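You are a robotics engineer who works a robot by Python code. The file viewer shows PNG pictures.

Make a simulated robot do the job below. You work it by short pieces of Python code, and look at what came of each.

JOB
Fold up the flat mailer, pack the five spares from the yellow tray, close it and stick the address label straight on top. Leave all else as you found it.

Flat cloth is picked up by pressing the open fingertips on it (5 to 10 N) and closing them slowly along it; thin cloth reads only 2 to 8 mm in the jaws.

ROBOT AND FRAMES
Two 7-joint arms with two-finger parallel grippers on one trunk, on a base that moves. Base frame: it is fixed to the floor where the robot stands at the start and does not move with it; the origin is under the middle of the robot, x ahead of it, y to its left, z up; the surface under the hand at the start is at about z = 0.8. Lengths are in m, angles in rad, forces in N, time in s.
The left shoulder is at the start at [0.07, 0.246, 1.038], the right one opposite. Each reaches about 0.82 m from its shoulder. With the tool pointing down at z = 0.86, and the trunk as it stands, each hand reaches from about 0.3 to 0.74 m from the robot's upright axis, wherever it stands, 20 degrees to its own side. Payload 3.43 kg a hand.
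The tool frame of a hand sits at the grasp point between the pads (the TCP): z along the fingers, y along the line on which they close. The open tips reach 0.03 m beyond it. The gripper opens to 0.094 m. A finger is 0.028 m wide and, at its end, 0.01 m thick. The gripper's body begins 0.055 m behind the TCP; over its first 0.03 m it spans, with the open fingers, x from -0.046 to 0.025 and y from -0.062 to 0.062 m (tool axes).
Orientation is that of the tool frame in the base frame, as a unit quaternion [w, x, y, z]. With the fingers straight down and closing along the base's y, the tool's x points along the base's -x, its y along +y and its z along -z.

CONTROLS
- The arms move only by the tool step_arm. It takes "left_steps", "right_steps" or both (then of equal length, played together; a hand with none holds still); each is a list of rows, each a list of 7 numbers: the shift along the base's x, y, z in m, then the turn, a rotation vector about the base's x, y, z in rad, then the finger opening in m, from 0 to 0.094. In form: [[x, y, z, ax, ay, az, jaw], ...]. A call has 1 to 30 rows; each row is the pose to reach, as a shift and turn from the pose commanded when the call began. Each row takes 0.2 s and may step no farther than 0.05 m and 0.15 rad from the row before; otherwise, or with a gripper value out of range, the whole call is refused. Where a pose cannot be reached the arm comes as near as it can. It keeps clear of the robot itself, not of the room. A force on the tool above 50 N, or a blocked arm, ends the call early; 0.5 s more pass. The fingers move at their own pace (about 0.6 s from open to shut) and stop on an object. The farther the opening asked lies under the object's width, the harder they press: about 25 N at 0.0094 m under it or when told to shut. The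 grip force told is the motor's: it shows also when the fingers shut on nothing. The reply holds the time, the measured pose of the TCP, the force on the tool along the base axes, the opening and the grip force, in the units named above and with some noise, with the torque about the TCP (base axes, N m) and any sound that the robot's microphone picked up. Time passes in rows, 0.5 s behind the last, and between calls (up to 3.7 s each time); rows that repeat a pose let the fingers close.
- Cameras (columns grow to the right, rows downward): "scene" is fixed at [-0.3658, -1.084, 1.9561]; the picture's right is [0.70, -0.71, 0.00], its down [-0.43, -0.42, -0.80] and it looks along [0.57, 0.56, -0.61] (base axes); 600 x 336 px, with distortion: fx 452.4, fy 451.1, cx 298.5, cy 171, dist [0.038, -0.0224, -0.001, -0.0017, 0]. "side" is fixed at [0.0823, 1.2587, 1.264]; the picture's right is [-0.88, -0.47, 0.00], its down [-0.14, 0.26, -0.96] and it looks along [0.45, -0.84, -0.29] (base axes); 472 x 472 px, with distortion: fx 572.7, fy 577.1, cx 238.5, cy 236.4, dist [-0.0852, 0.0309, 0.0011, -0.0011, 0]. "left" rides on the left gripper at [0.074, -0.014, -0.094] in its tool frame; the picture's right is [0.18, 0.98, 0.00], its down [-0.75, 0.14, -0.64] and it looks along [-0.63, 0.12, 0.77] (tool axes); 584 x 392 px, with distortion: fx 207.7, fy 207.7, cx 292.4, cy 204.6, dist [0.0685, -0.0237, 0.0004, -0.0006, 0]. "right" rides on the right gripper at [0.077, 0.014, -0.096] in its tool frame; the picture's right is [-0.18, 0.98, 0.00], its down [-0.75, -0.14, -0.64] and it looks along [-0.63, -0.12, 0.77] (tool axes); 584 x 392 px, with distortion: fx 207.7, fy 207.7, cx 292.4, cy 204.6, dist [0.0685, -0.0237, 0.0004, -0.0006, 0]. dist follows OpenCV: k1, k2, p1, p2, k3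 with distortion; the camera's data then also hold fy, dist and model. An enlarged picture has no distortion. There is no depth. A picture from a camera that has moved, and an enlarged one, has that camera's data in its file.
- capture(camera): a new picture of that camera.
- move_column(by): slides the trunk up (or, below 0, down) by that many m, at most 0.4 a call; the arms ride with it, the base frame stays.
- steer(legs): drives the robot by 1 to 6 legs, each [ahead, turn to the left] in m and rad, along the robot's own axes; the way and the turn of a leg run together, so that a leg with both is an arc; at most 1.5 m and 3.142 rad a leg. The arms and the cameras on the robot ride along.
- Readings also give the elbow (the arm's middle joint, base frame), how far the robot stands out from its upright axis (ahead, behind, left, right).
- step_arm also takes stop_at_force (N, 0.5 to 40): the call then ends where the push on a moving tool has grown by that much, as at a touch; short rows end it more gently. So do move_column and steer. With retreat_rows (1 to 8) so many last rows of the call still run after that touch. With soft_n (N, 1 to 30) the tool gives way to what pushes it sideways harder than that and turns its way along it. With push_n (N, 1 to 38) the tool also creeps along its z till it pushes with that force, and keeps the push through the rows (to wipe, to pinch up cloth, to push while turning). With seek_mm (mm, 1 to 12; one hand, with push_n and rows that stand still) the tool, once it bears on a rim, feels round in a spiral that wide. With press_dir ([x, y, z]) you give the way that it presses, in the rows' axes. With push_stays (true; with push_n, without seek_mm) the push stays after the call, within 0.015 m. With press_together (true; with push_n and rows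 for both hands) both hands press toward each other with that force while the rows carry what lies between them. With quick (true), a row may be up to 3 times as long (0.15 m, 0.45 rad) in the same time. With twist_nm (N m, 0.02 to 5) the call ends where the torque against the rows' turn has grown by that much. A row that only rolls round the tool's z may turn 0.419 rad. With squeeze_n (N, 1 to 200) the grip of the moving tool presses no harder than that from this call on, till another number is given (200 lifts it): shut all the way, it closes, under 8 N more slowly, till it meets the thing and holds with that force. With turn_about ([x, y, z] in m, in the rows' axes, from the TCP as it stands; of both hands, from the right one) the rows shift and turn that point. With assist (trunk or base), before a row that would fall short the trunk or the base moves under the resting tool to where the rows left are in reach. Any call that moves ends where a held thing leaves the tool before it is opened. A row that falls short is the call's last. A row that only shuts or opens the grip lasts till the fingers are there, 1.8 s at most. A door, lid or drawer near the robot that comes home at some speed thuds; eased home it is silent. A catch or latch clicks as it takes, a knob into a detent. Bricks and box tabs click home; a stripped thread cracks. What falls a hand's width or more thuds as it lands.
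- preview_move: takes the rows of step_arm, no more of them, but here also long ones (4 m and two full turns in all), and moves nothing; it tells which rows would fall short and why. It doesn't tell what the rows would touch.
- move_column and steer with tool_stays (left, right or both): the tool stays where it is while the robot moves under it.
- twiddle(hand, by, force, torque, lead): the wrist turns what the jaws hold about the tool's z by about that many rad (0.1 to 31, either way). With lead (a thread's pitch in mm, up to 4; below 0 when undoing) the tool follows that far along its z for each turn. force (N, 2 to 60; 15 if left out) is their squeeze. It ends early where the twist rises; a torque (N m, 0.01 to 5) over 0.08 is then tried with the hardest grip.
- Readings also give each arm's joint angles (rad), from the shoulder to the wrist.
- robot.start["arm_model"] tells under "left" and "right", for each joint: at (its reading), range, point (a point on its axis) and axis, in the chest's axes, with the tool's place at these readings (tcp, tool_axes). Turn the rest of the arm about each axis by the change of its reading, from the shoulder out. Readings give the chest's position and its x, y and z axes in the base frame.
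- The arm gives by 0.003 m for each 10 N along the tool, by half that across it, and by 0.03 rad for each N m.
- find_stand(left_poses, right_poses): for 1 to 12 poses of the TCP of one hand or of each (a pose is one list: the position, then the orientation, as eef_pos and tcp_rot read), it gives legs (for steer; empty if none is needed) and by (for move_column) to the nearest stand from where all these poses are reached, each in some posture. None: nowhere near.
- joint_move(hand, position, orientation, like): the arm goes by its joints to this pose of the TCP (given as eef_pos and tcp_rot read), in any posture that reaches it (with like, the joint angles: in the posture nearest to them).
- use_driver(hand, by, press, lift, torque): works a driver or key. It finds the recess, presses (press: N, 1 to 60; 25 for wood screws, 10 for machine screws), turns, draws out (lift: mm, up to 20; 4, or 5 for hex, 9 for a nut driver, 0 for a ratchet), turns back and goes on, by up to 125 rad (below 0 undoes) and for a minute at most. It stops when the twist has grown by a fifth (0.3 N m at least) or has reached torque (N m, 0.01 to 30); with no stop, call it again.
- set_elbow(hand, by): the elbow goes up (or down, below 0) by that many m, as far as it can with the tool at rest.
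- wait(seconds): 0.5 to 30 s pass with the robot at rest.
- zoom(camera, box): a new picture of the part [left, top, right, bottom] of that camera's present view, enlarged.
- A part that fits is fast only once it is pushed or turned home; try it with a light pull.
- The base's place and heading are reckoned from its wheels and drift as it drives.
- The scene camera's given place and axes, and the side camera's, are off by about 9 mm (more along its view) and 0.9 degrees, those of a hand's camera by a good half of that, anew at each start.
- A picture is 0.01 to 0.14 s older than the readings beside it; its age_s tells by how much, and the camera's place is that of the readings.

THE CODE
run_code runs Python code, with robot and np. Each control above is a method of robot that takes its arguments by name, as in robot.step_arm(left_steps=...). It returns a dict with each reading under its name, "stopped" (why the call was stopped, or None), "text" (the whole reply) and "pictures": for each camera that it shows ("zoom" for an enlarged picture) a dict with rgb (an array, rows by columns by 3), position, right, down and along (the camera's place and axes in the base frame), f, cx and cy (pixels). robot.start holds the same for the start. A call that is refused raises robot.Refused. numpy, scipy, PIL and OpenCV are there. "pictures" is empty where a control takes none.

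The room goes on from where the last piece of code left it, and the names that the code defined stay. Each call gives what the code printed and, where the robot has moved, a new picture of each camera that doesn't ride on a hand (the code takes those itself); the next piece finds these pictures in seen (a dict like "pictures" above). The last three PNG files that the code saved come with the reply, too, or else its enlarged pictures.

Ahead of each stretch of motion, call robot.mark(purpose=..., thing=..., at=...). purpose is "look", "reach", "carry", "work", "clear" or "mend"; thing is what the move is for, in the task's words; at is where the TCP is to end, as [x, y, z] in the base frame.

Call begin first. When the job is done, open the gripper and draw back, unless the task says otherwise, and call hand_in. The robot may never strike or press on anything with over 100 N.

Request:
begin()

```text
The code runs in /workdir/runs/start0.
clock: 0.0
left_eef_pos: [0.422, -0.0409, 1.11]
left_tcp_rot: [0.0, -0.001, 1.0, -0.001]
left_contact_force: [1.0, 0.1, 1.0]
left_moment: [-0.03, 0.0, 0.01]
left_finger_gap: 0.0941
left_gripper_force: 0.0
left_joint angles: [2.398, 0.131, 1.335, 1.356, 1.703, 2.044, -2.663]
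left_elbow: [0.2709, 0.2573, 1.25]
right_eef_pos: [0.3155, -0.4297, 1.043]
right_tcp_rot: [-0.001, 0.0, 1.0, 0.0]
right_contact_force: [-0.4, -0.2, -0.5]
right_moment: [0.0, -0.02, 0.03]
right_finger_gap: 0.0939
right_gripper_force: 0.0
right_joint angles: [1.337, 1.754, 2.407, 2.105, 0.094, -2.852, 1.752]
right_elbow: [0.0446, -0.5346, 1.0678]
trunk travel left (down, up): [-0.618, 0.222]
robot x, y, heading: [-0.0005, -0.0027, 0.004]
stands out: [0.478, 0.272, 0.325, 0.603]
chest position: [-0.0005, -0.0004, 1.0374]
chest axes: [[1.0, 0.0, -0.0001], [0.0, 1.0, 0.0002], [0.0001, -0.0002, 1.0]]
at 0 s; pictures: scene, side
```

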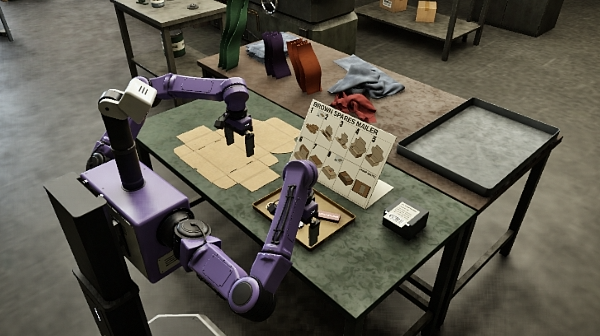

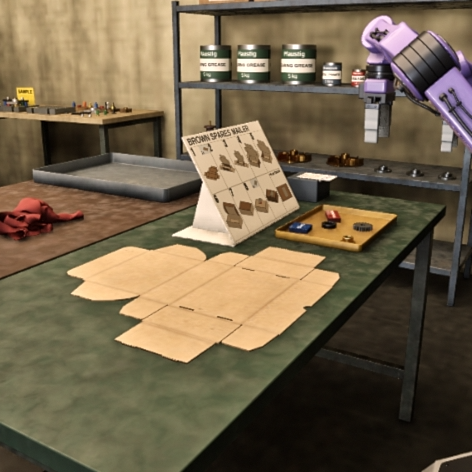

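```python
from PIL import Image
import cv2
def save(p,name,scale=1):
    im=Image.fromarray(p['rgb'])
    if scale!=1: im=im.resize((int(im.width*scale),int(im.height*scale)),Image.LANCZOS)
    im.save(name)
print(robot.start.keys())
z1=robot.zoom(camera='scene',box=[285,90,405,210])['pictures']['zoom']; save(z1,'a.png')
z2=robot.zoom(camera='side',box=[175,110,310,245])['pictures']['zoom']; save(z2,'b.png')
z3=robot.zoom(camera='scene',box=[165,100,315,200])['pictures']['zoom']; save(z3,'c.png')
print(z1['rgb'].shape,z2['rgb'].shape,z3['rgb'].shape)
print({k:v for k,v in z1.items() if k!='rgb'})
print(robot.start['arm_model'])
```

```text
dict_keys(['stopped', 'text', 'clock', 'left_eef_pos', 'left_tcp_rot', 'left_contact_force', 'left_moment', 'left_finger_gap', 'left_gripper_force', 'left_joint angles', 'left_elbow', 'right_eef_pos', 'right_tcp_rot', 'right_contact_force', 'right_moment', 'right_finger_gap', 'right_gripper_force', 'right_joint angles', 'right_elbow', 'trunk travel left (down, up)', 'robot x, y, heading', 'stands out', 'chest position', 'chest axes', 'pictures', 'arm_model'])
(332, 600, 3) (472, 472, 3) (332, 600, 3)
{'position': array([-0.3658, -1.084 ,  1.9561]), 'right': array([ 0.7006, -0.7135,  0.    ]), 'down': array([-0.4317, -0.424 , -0.7962]), 'along': array([ 0.5681,  0.5578, -0.6051]), 'f': 1249.2, 'cx': 171.7, 'cy': 223.9, 'age_s': 0.032}
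{'left': {'at': [2.39843, 0.13125, 1.33448, 1.35577, 1.70327, 2.04378, -2.66337], 'range': [[-1.15192, 2.96706], [-0.40143, 2.56563], [-2.56563, 2.56563], [0.03491, 2.51327], [-2.86234, 2.86234], [-2.86234, 2.86234], [-3.00197, 3.00197]], 'point': [[0.0699, 0.1773, 0.0], [0.0699, 0.2465, 0.0], [0.1282, 0.2579, 0.0634], [0.2718, 0.2558, 0.2095], [0.3319, 0.1679, 0.241], [0.4219, -0.0399, 0.2621], [0.4219, -0.04, 0.2071]], 'axis': [[0.0, -1.0, 0.0002], [-0.7364, 0.0001, 0.6766], [-0.6708, -0.1309, -0.73], [0.6952, 0.2319, -0.6804], [-0.3955, 0.9138, -0.0927], [0.3969, 0.7699, 0.4997], [-0.0009, 0.001, 1.0]], 'slides': [False, False, False, False, False, False, False], 'tcp': [0.422, -0.0401, 0.0721], 'tool_axes': [[-1.0, -0.0014, -0.0009], [-0.0014, 1.0, -0.001], [0.0009, -0.001, -1.0]]}, 'right': {'at': [1.33779, 1.75336, 2.40733, 2.10557, 0.09477, -2.85239, 1.75249], 'range': [[-1.15192, 2.96706], [-0.40143, 2.56563], [-2.56563, 2.56563], [0.03491, 2.51327], [-2.86234, 2.86234], [-2.86234, 2.86234], [-3.00197, 3.00197]], 'point': [[0.0699, -0.1769, 0.0001], [0.0699, -0.2461, 0.0001], [0.0546, -0.3315, 0.0038], [0.0429, -0.5344, 0.0292], [0.1351, -0.5189, 0.0891], [0.3146, -0.4287, 0.1958], [0.3146, -0.4287, 0.1408]], 'axis': [[0.0, -1.0, 0.0002], [-0.2309, -0.0002, -0.973], [-0.1766, -0.9834, 0.0421], [-0.5555, 0.1349, 0.8205], [0.7891, 0.3966, 0.4691], [0.8521, 0.1565, -0.4994], [0.0009, -0.0004, -1.0]], 'slides': [False, False, False, False, False, False, False], 'tcp': [0.3147, -0.4288, 0.0058], 'tool_axes': [[-1.0, -0.0003, -0.0009], [-0.0003, 1.0, -0.0004], [0.0009, -0.0004, -1.0]]}}
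at 0 s; pictures: a.png, b.png, c.png
```

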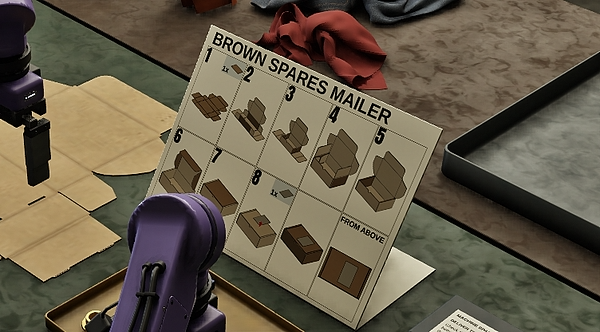

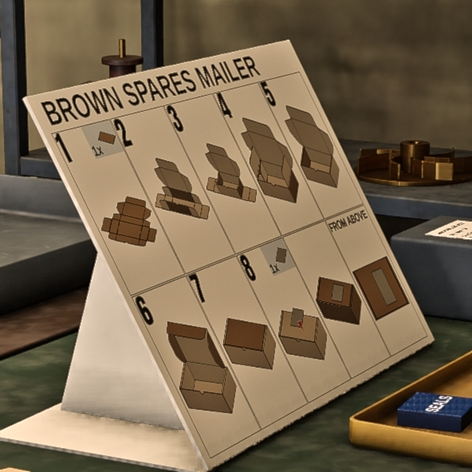

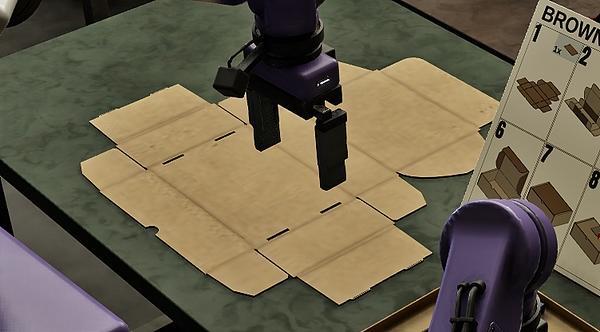

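```python
L=robot.capture(camera='left')['pictures']['left']; save(L,'a.png',2)
R=robot.capture(camera='right')['pictures']['right']; save(R,'b.png',2)
z=robot.zoom(camera='side',box=[55,215,355,385])['pictures']['zoom']; save(z,'c.png',2)
print({k:v for k,v in L.items() if k!='rgb'})
print({k:v for k,v in R.items() if k!='rgb'})
print({k:v for k,v in z.items() if k!='rgb'})
```

```text
{'position': array([ 0.349 , -0.0545,  1.2031]), 'right': array([-1.848e-01,  9.827e-01, -7.000e-04]), 'down': array([0.753 , 0.1421, 0.6425]), 'along': array([ 0.6316,  0.1183, -0.7662]), 'f': 207.7, 'cx': 292.4, 'cy': 204.6, 'fy': 207.7, 'dist': array([ 0.0685, -0.0237,  0.0004, -0.0006,  0.    ]), 'model': 'radial', 'age_s': 0.021}
{'position': array([ 0.2374, -0.4131,  1.14  ]), 'right': array([0.1825, 0.9832, 0.0013]), 'down': array([ 0.7531, -0.1406,  0.6428]), 'along': array([ 0.6321, -0.1163, -0.7661]), 'f': 207.7, 'cx': 292.4, 'cy': 204.6, 'fy': 207.7, 'dist': array([ 0.0685, -0.0237,  0.0004, -0.0006,  0.    ]), 'model': 'radial', 'age_s': 0.04}
{'position': array([0.0823, 1.2587, 1.264 ]), 'right': array([-0.8828, -0.4698,  0.    ]), 'down': array([-0.1381,  0.2595, -0.9558]), 'along': array([ 0.4491, -0.8438, -0.2939]), 'f': 891.2, 'cx': 288.9, 'cy': 136.5, 'age_s': 0.023}
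at 0 s; pictures: a.png, b.png, c.png
```

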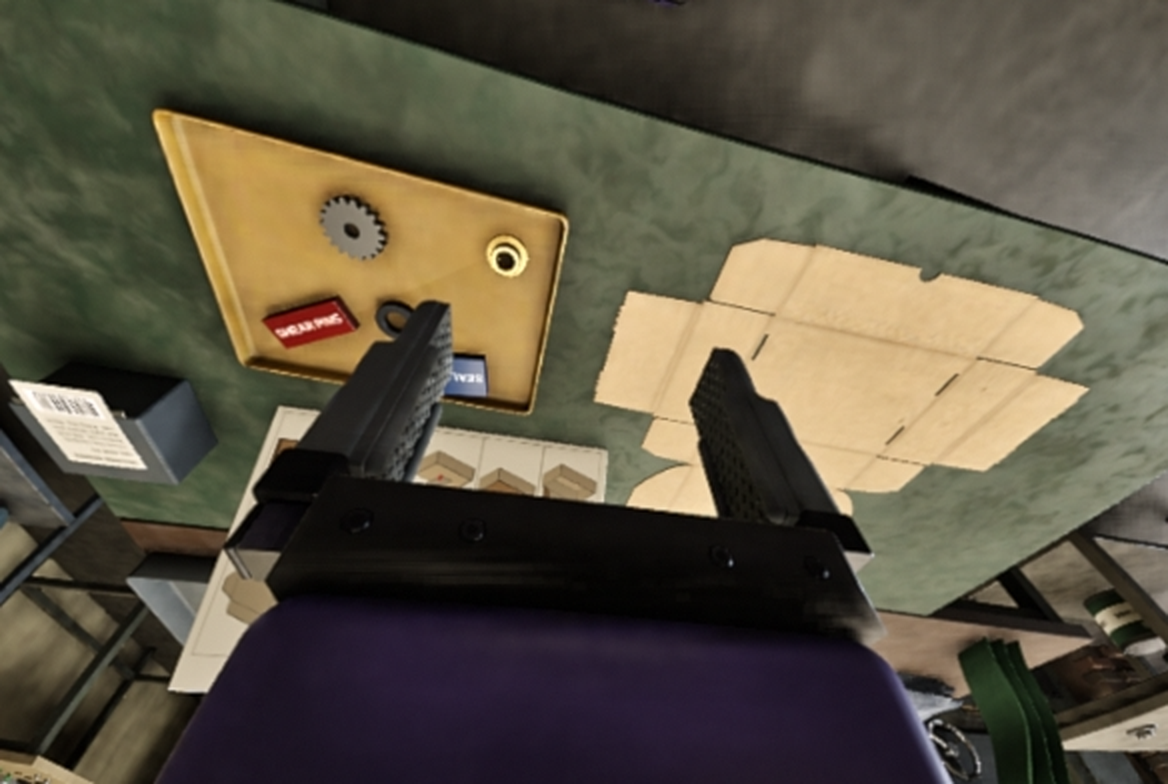

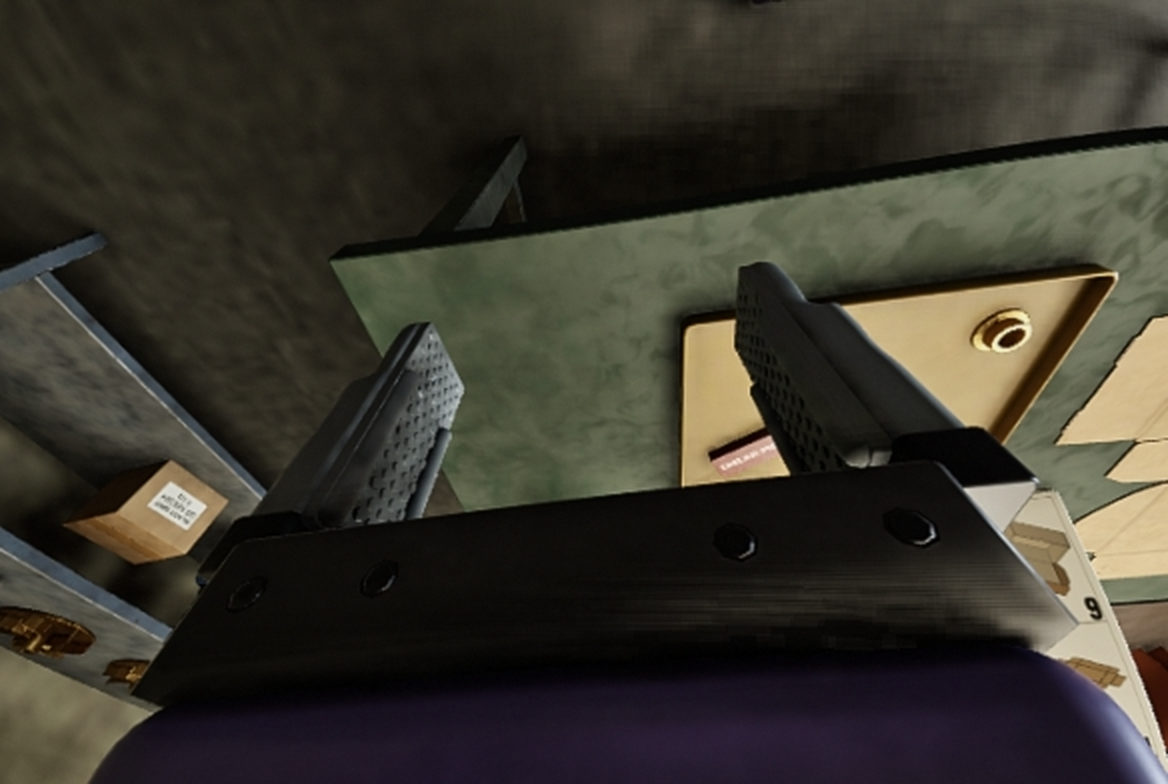

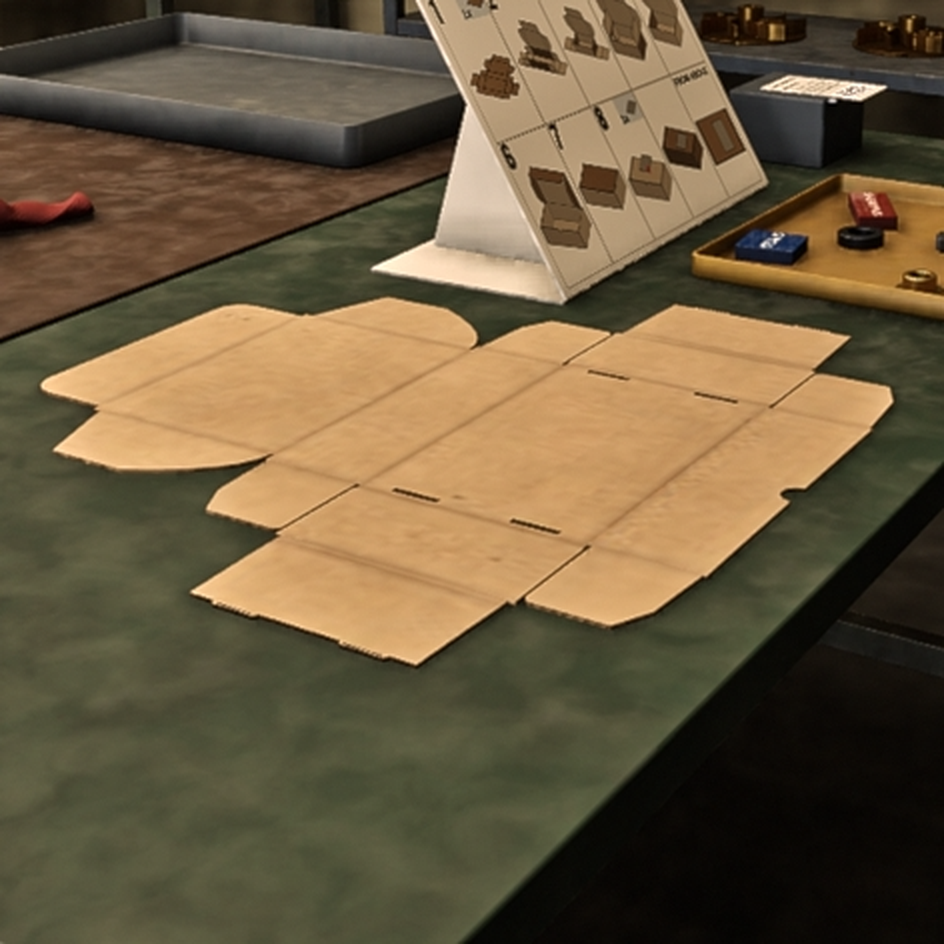

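```python
z=robot.zoom(camera='scene',box=[300,105,360,150])['pictures']['zoom']; save(z,'a.png',2)
z=robot.zoom(camera='scene',box=[335,120,395,170])['pictures']['zoom']; save(z,'b.png',2)
z=robot.zoom(camera='scene',box=[290,145,380,205])['pictures']['zoom']; save(z,'c.png',2)
```

```text
at 0 s; pictures: a.png, b.png, c.png
```

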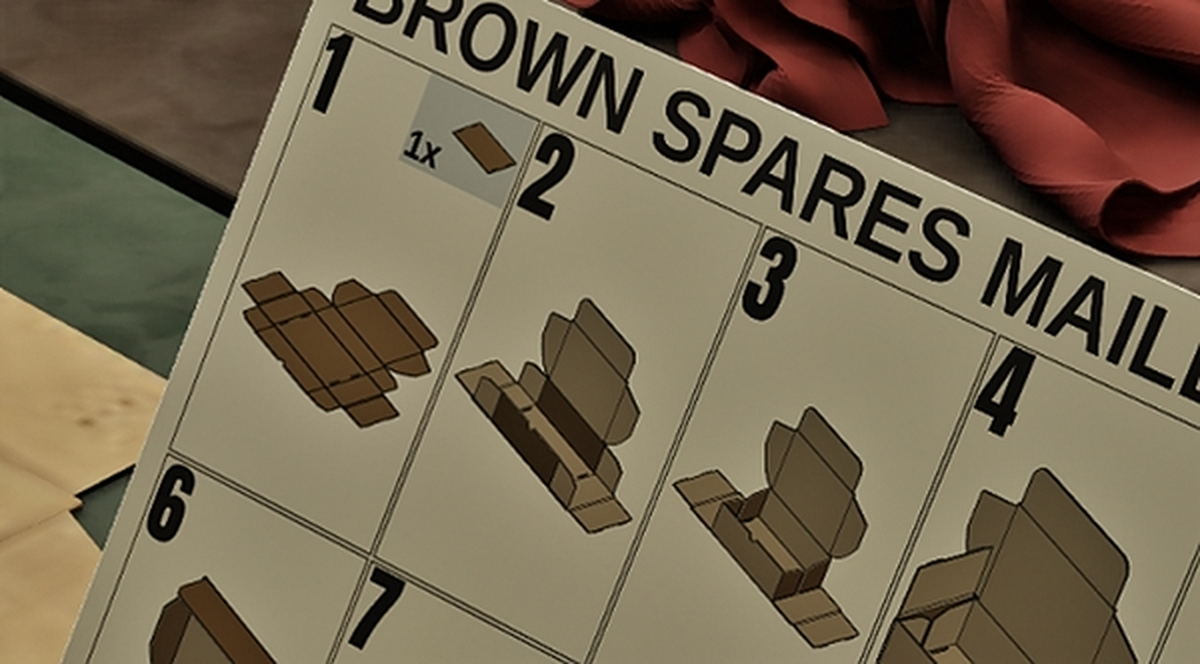

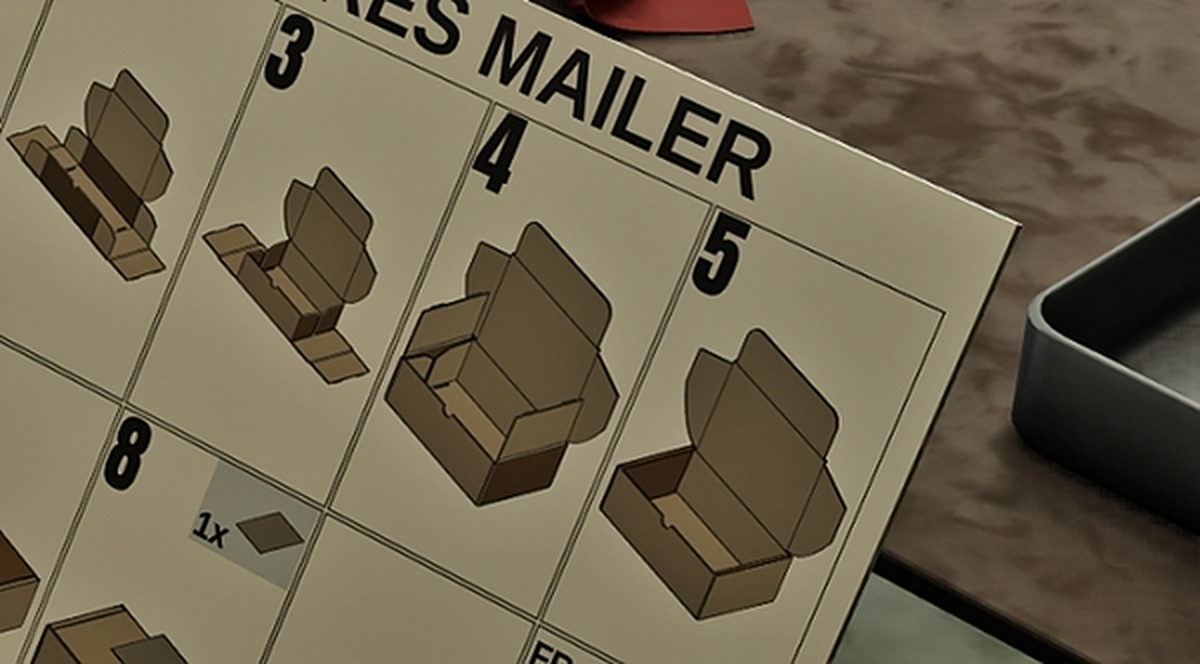

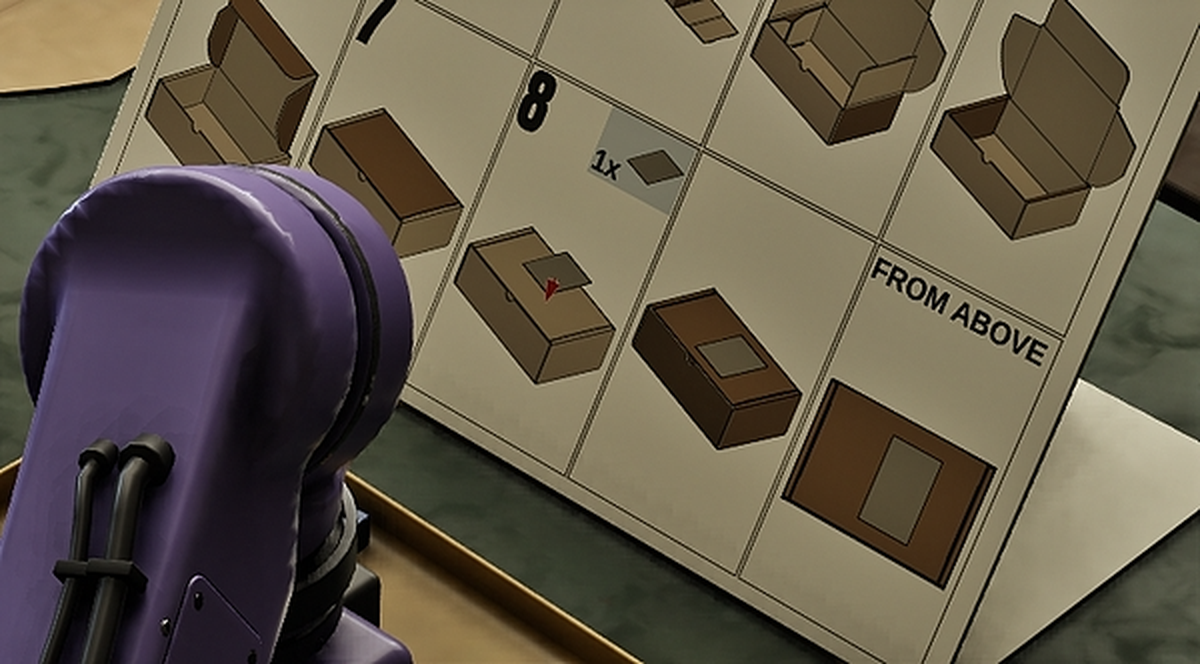

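```python
z=robot.zoom(camera='side',box=[190,125,255,190])['pictures']['zoom']; save(z,'a.png',2)
z=robot.zoom(camera='side',box=[225,120,290,185])['pictures']['zoom']; save(z,'b.png',2)
z=robot.zoom(camera='side',box=[215,165,300,240])['pictures']['zoom']; save(z,'c.png',2)
```

```text
at 0 s; pictures: a.png, b.png, c.png
```

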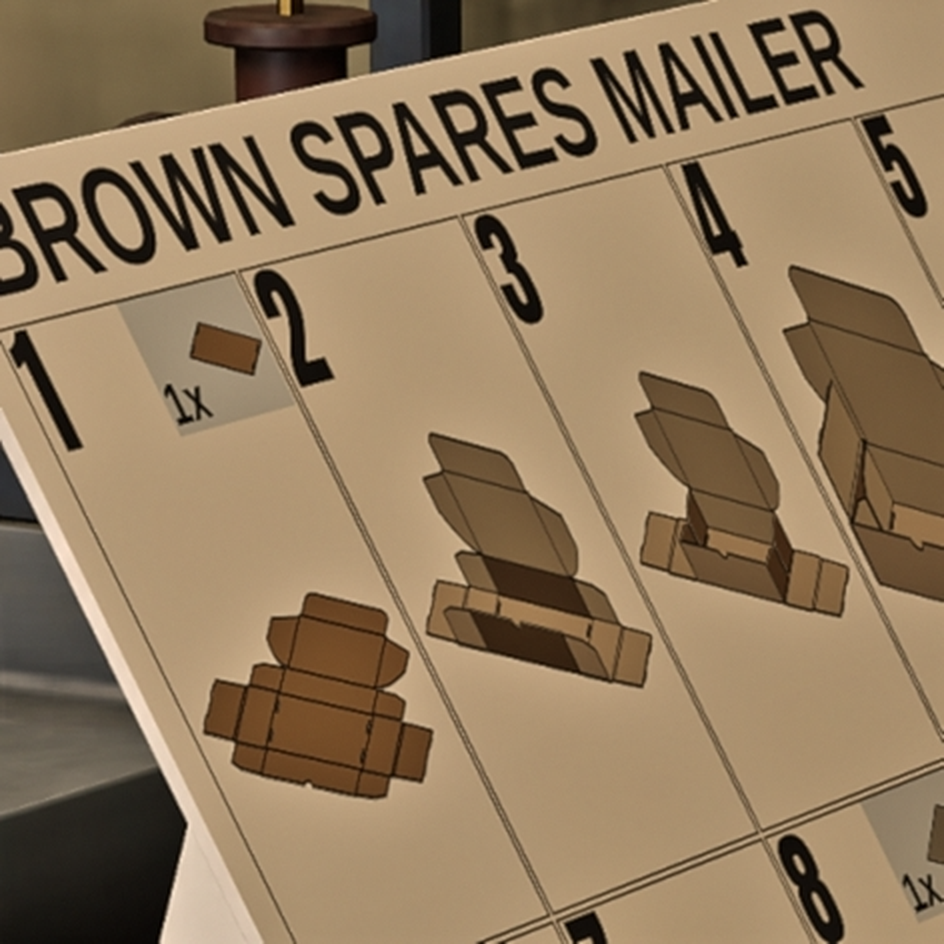

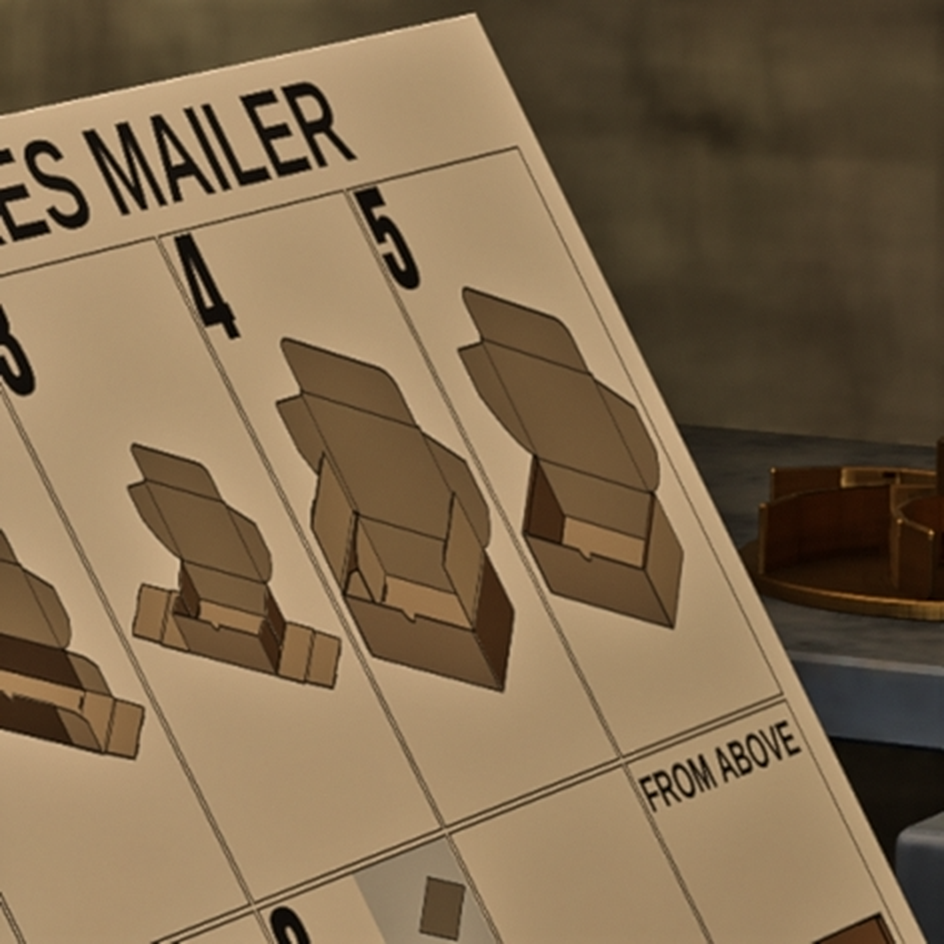

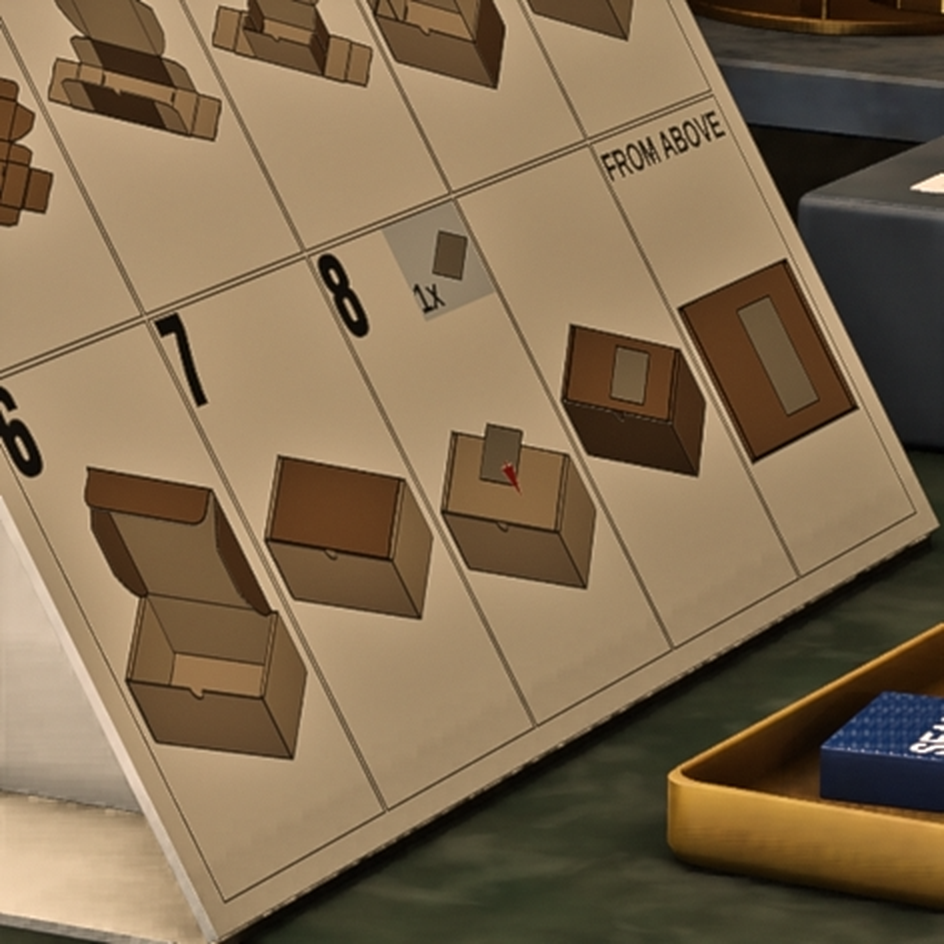

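```python
from scipy.spatial.transform import Rotation as Rot
from scipy.optimize import least_squares
def camR(p):
    M=np.array([p['right'],p['down'],p['along']],float)
    U,S,Vt=np.linalg.svd(M); return U@Vt
def Kd(p):
    K=np.array([[p['f'],0,p['cx']],[0,p.get('fy',p['f']),p['cy']],[0,0,1.]])
    d=np.array(p.get('dist',np.zeros(5)),float)
    return K,d
def proj(p,P):
    P=np.atleast_2d(np.array(P,float)); Q=(P-p['position'])@camR(p).T
    K,d=Kd(p); x=Q[:,0]/Q[:,2]; y=Q[:,1]/Q[:,2]; r2=x*x+y*y
    k=1+d[0]*r2+d[1]*r2*r2+d[4]*r2**3
    xd=x*k+2*d[2]*x*y+d[3]*(r2+2*x*x); yd=y*k+d[2]*(r2+2*y*y)+2*d[3]*x*y
    uv=np.stack([K[0,0]*xd+K[0,2],K[1,1]*yd+K[1,2]],1)
    uv[(Q[:,2]<=0.005)|(r2>3.6)]=-1e4
    return uv
def ray(p,uv):
    K,d=Kd(p); uv=np.array(uv,float).reshape(-1,1,2)
    n=cv2.undistortPointsIter(uv,K,d,None,None,(cv2.TERM_CRITERIA_COUNT|cv2.TERM_CRITERIA_EPS,50,1e-9)).reshape(-1,2)
    v=np.c_[n,np.ones(len(n))]@camR(p)
    return v/np.linalg.norm(v,axis=1,keepdims=True)
def onz(p,uv,z):
    v=ray(p,uv); t=(z-p['position'][2])/v[:,2]
    return p['position']+v*t[:,None]
def tri(obs):
    A=np.zeros((3,3));b=np.zeros(3)
    for p,uv in obs:
        v=ray(p,uv)[0]; M=np.eye(3)-np.outer(v,v); A+=M; b+=M@p['position']
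    X=np.linalg.solve(A,b)
    return X,[round(float(np.linalg.norm(np.cross(X-p['position'],ray(p,uv)[0]))),4) for p,uv in obs]
def topview(p,z,x0,x1,y0,y1,res=0.0006,grid=0.05):
    xs=np.arange(x1,x0,-res); ys=np.arange(y1,y0,-res)
    X,Y=np.meshgrid(xs,ys,indexing='ij')
    uv=proj(p,np.c_[X.ravel(),Y.ravel(),np.full(X.size,z)]).reshape(X.shape+(2,)).astype(np.float32)
    im=cv2.remap(p['rgb'],uv[...,0],uv[...,1],cv2.INTER_CUBIC)
    im=np.ascontiguousarray(im)
    if grid:
        for gx in np.arange(np.ceil(x0/grid)*grid,x1,grid):
            r=int(round((x1-gx)/res)); cv2.line(im,(0,r),(14,r),(0,255,255),1); cv2.putText(im,'%.2f'%gx,(16,r+4),0,0.4,(0,255,255),1)
            for gy in np.arange(np.ceil(y0/grid)*grid,y1,grid):
                c=int(round((y1-gy)/res)); cv2.drawMarker(im,(c,r),(0,255,255),cv2.MARKER_CROSS,5,1)
        for gy in np.arange(np.ceil(y0/grid)*grid,y1,grid):
            c=int(round((y1-gy)/res)); cv2.line(im,(c,0),(c,14),(0,255,255),1); cv2.putText(im,'%.2f'%gy,(c-15,26),0,0.4,(0,255,255),1)
    return im
def sv(im,name): Image.fromarray(im).save(name)
zs=robot.zoom(camera='scene',box=[165,100,315,200])['pictures']['zoom']
zd=robot.zoom(camera='side',box=[55,215,355,385])['pictures']['zoom']
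sv(topview(zs,0.803,0.25,0.85,-0.15,0.5),'a.png')
sv(topview(zd,0.803,0.25,0.85,-0.15,0.5),'b.png')
sv(topview(L,0.803,0.25,0.85,-0.15,0.5),'c.png')
```

```text
at 0 s; pictures: a.png, b.png, c.png
```

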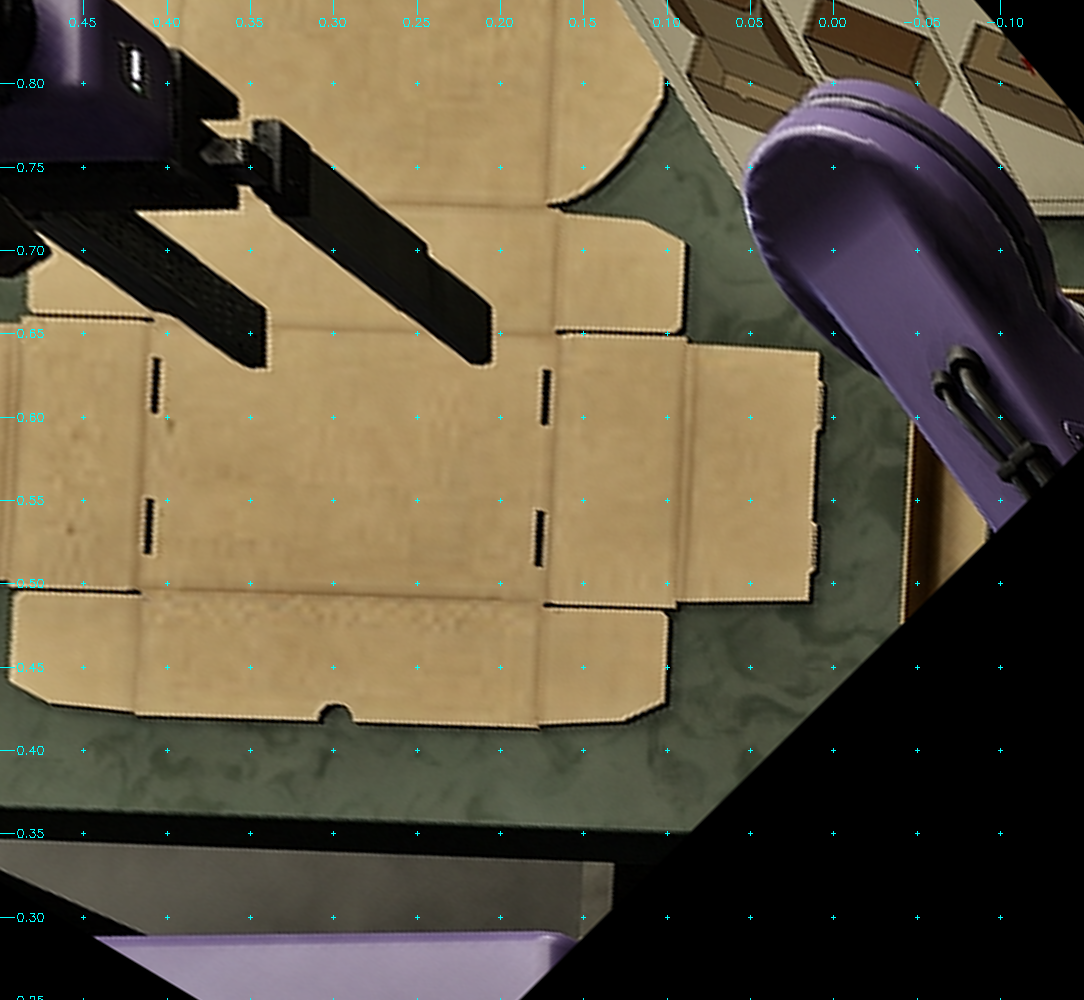

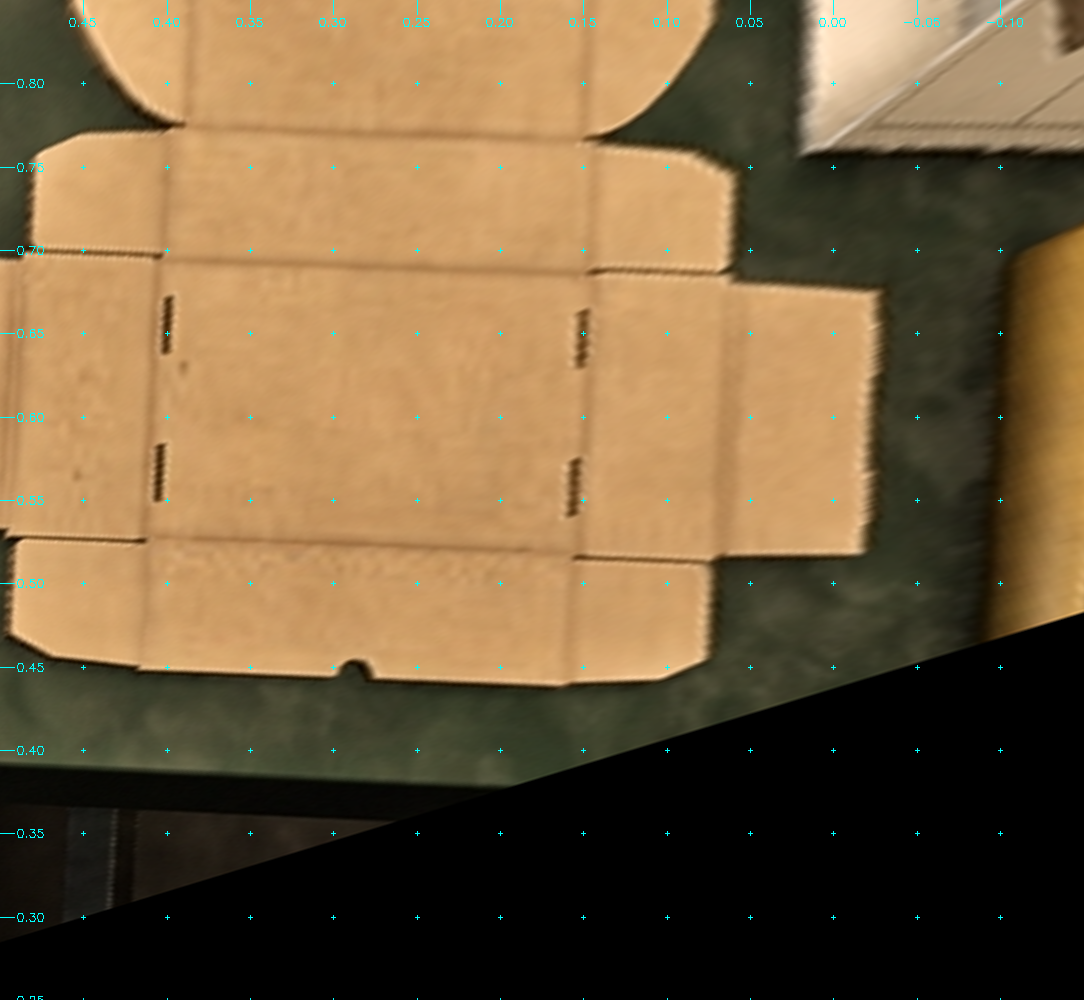

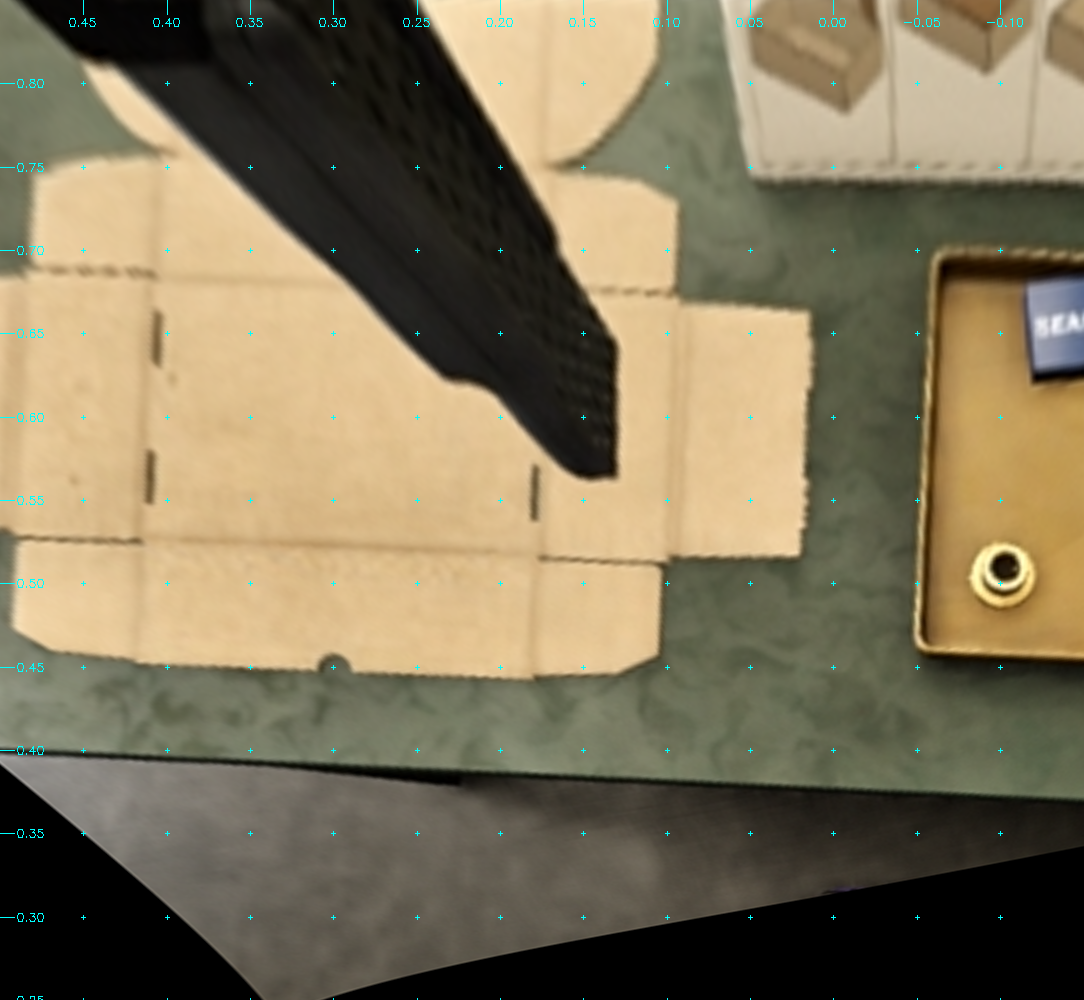

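```python
z=robot.zoom(camera='side',box=[105,290,205,370])['pictures']['zoom']; save(z,'a.png',2)
z=robot.zoom(camera='side',box=[200,280,300,370])['pictures']['zoom']; save(z,'b.png',2)
z=robot.zoom(camera='side',box=[60,240,160,330])['pictures']['zoom']; save(z,'c.png',2)
```

```text
at 0 s; pictures: a.png, b.png, c.png
```

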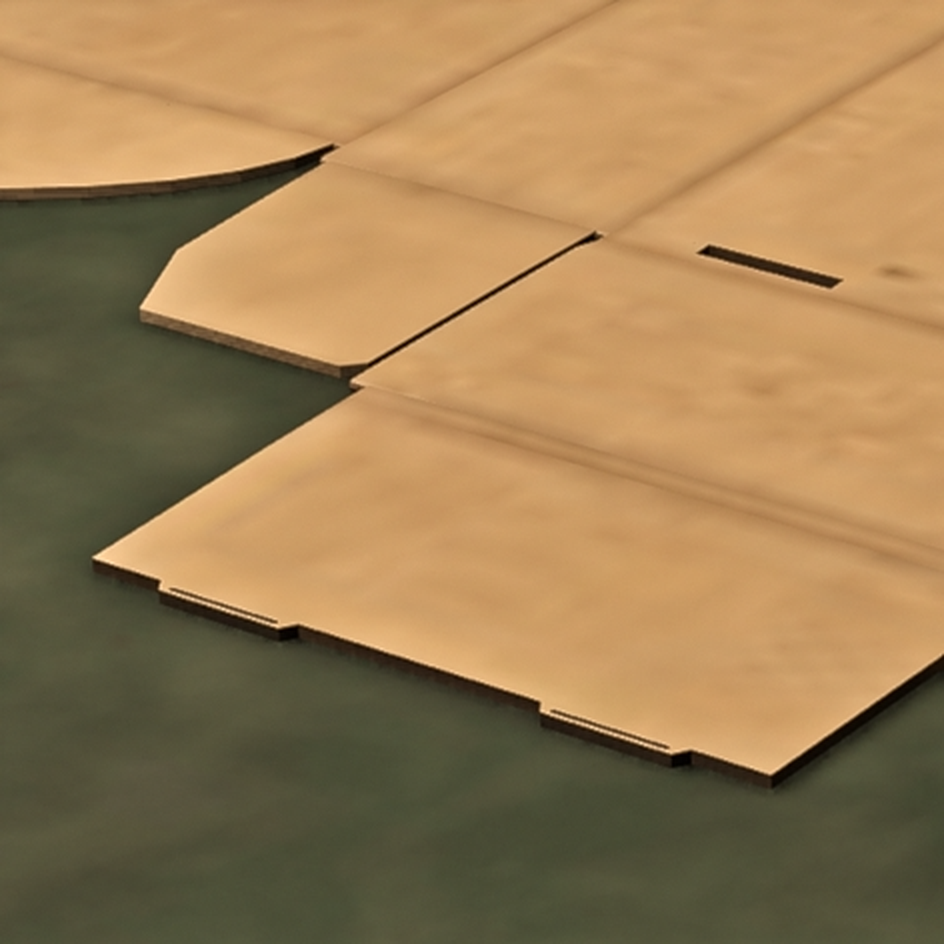

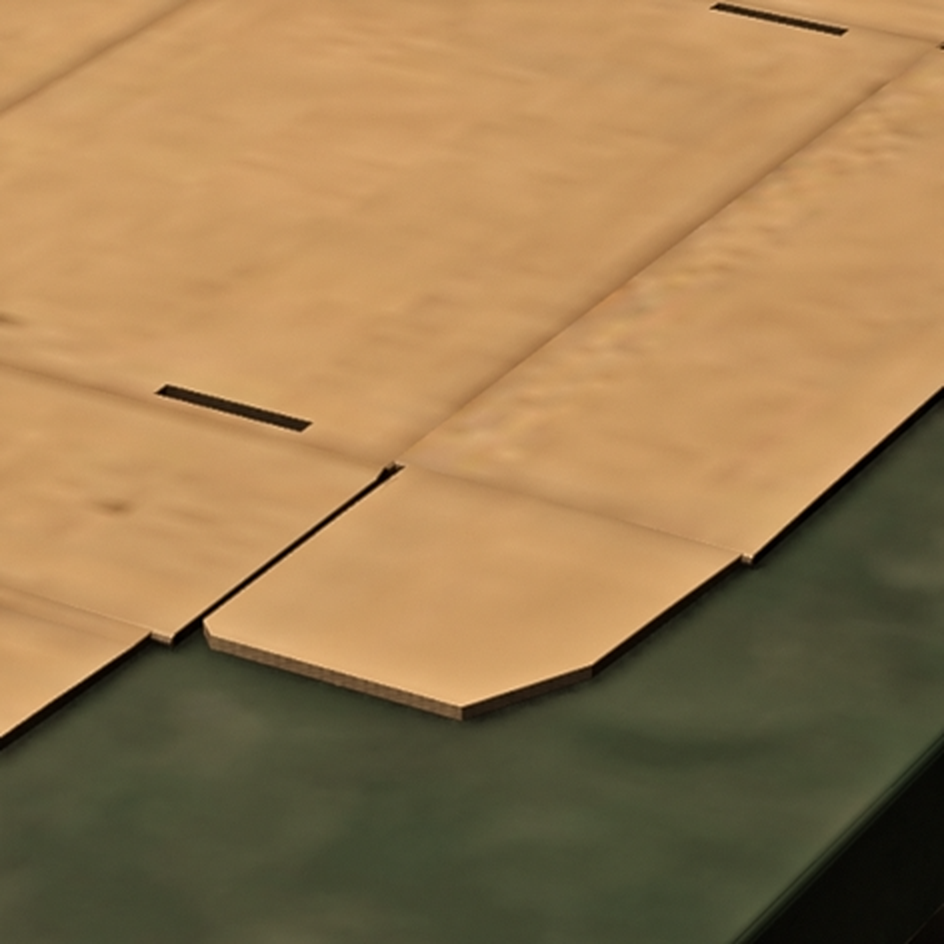

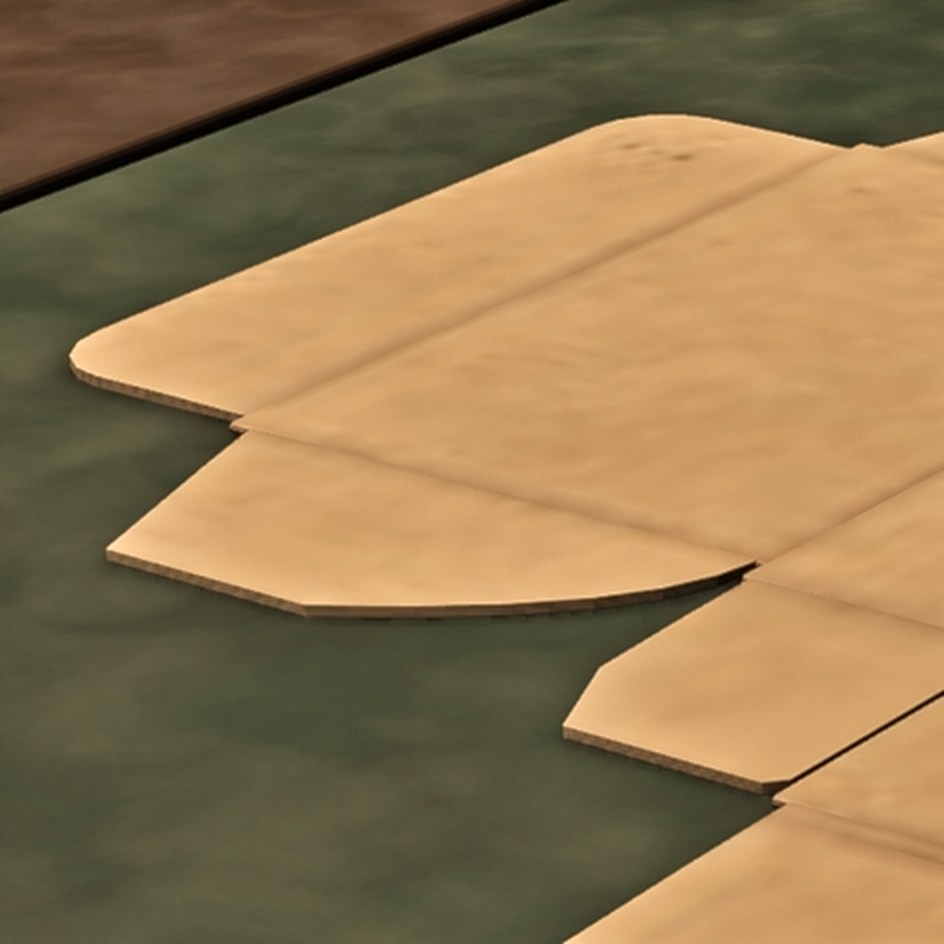

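```python
g1=robot.zoom(camera='side',box=[340,55,430,145])['pictures']['zoom']; save(g1,'a.png',2)
g2=robot.zoom(camera='scene',box=[190,100,290,160])['pictures']['zoom']; save(g2,'b.png',2)
g3=robot.zoom(camera='scene',box=[255,190,355,250])['pictures']['zoom']; save(g3,'c.png',2)
```

```text
at 0 s; pictures: a.png, b.png, c.png
```

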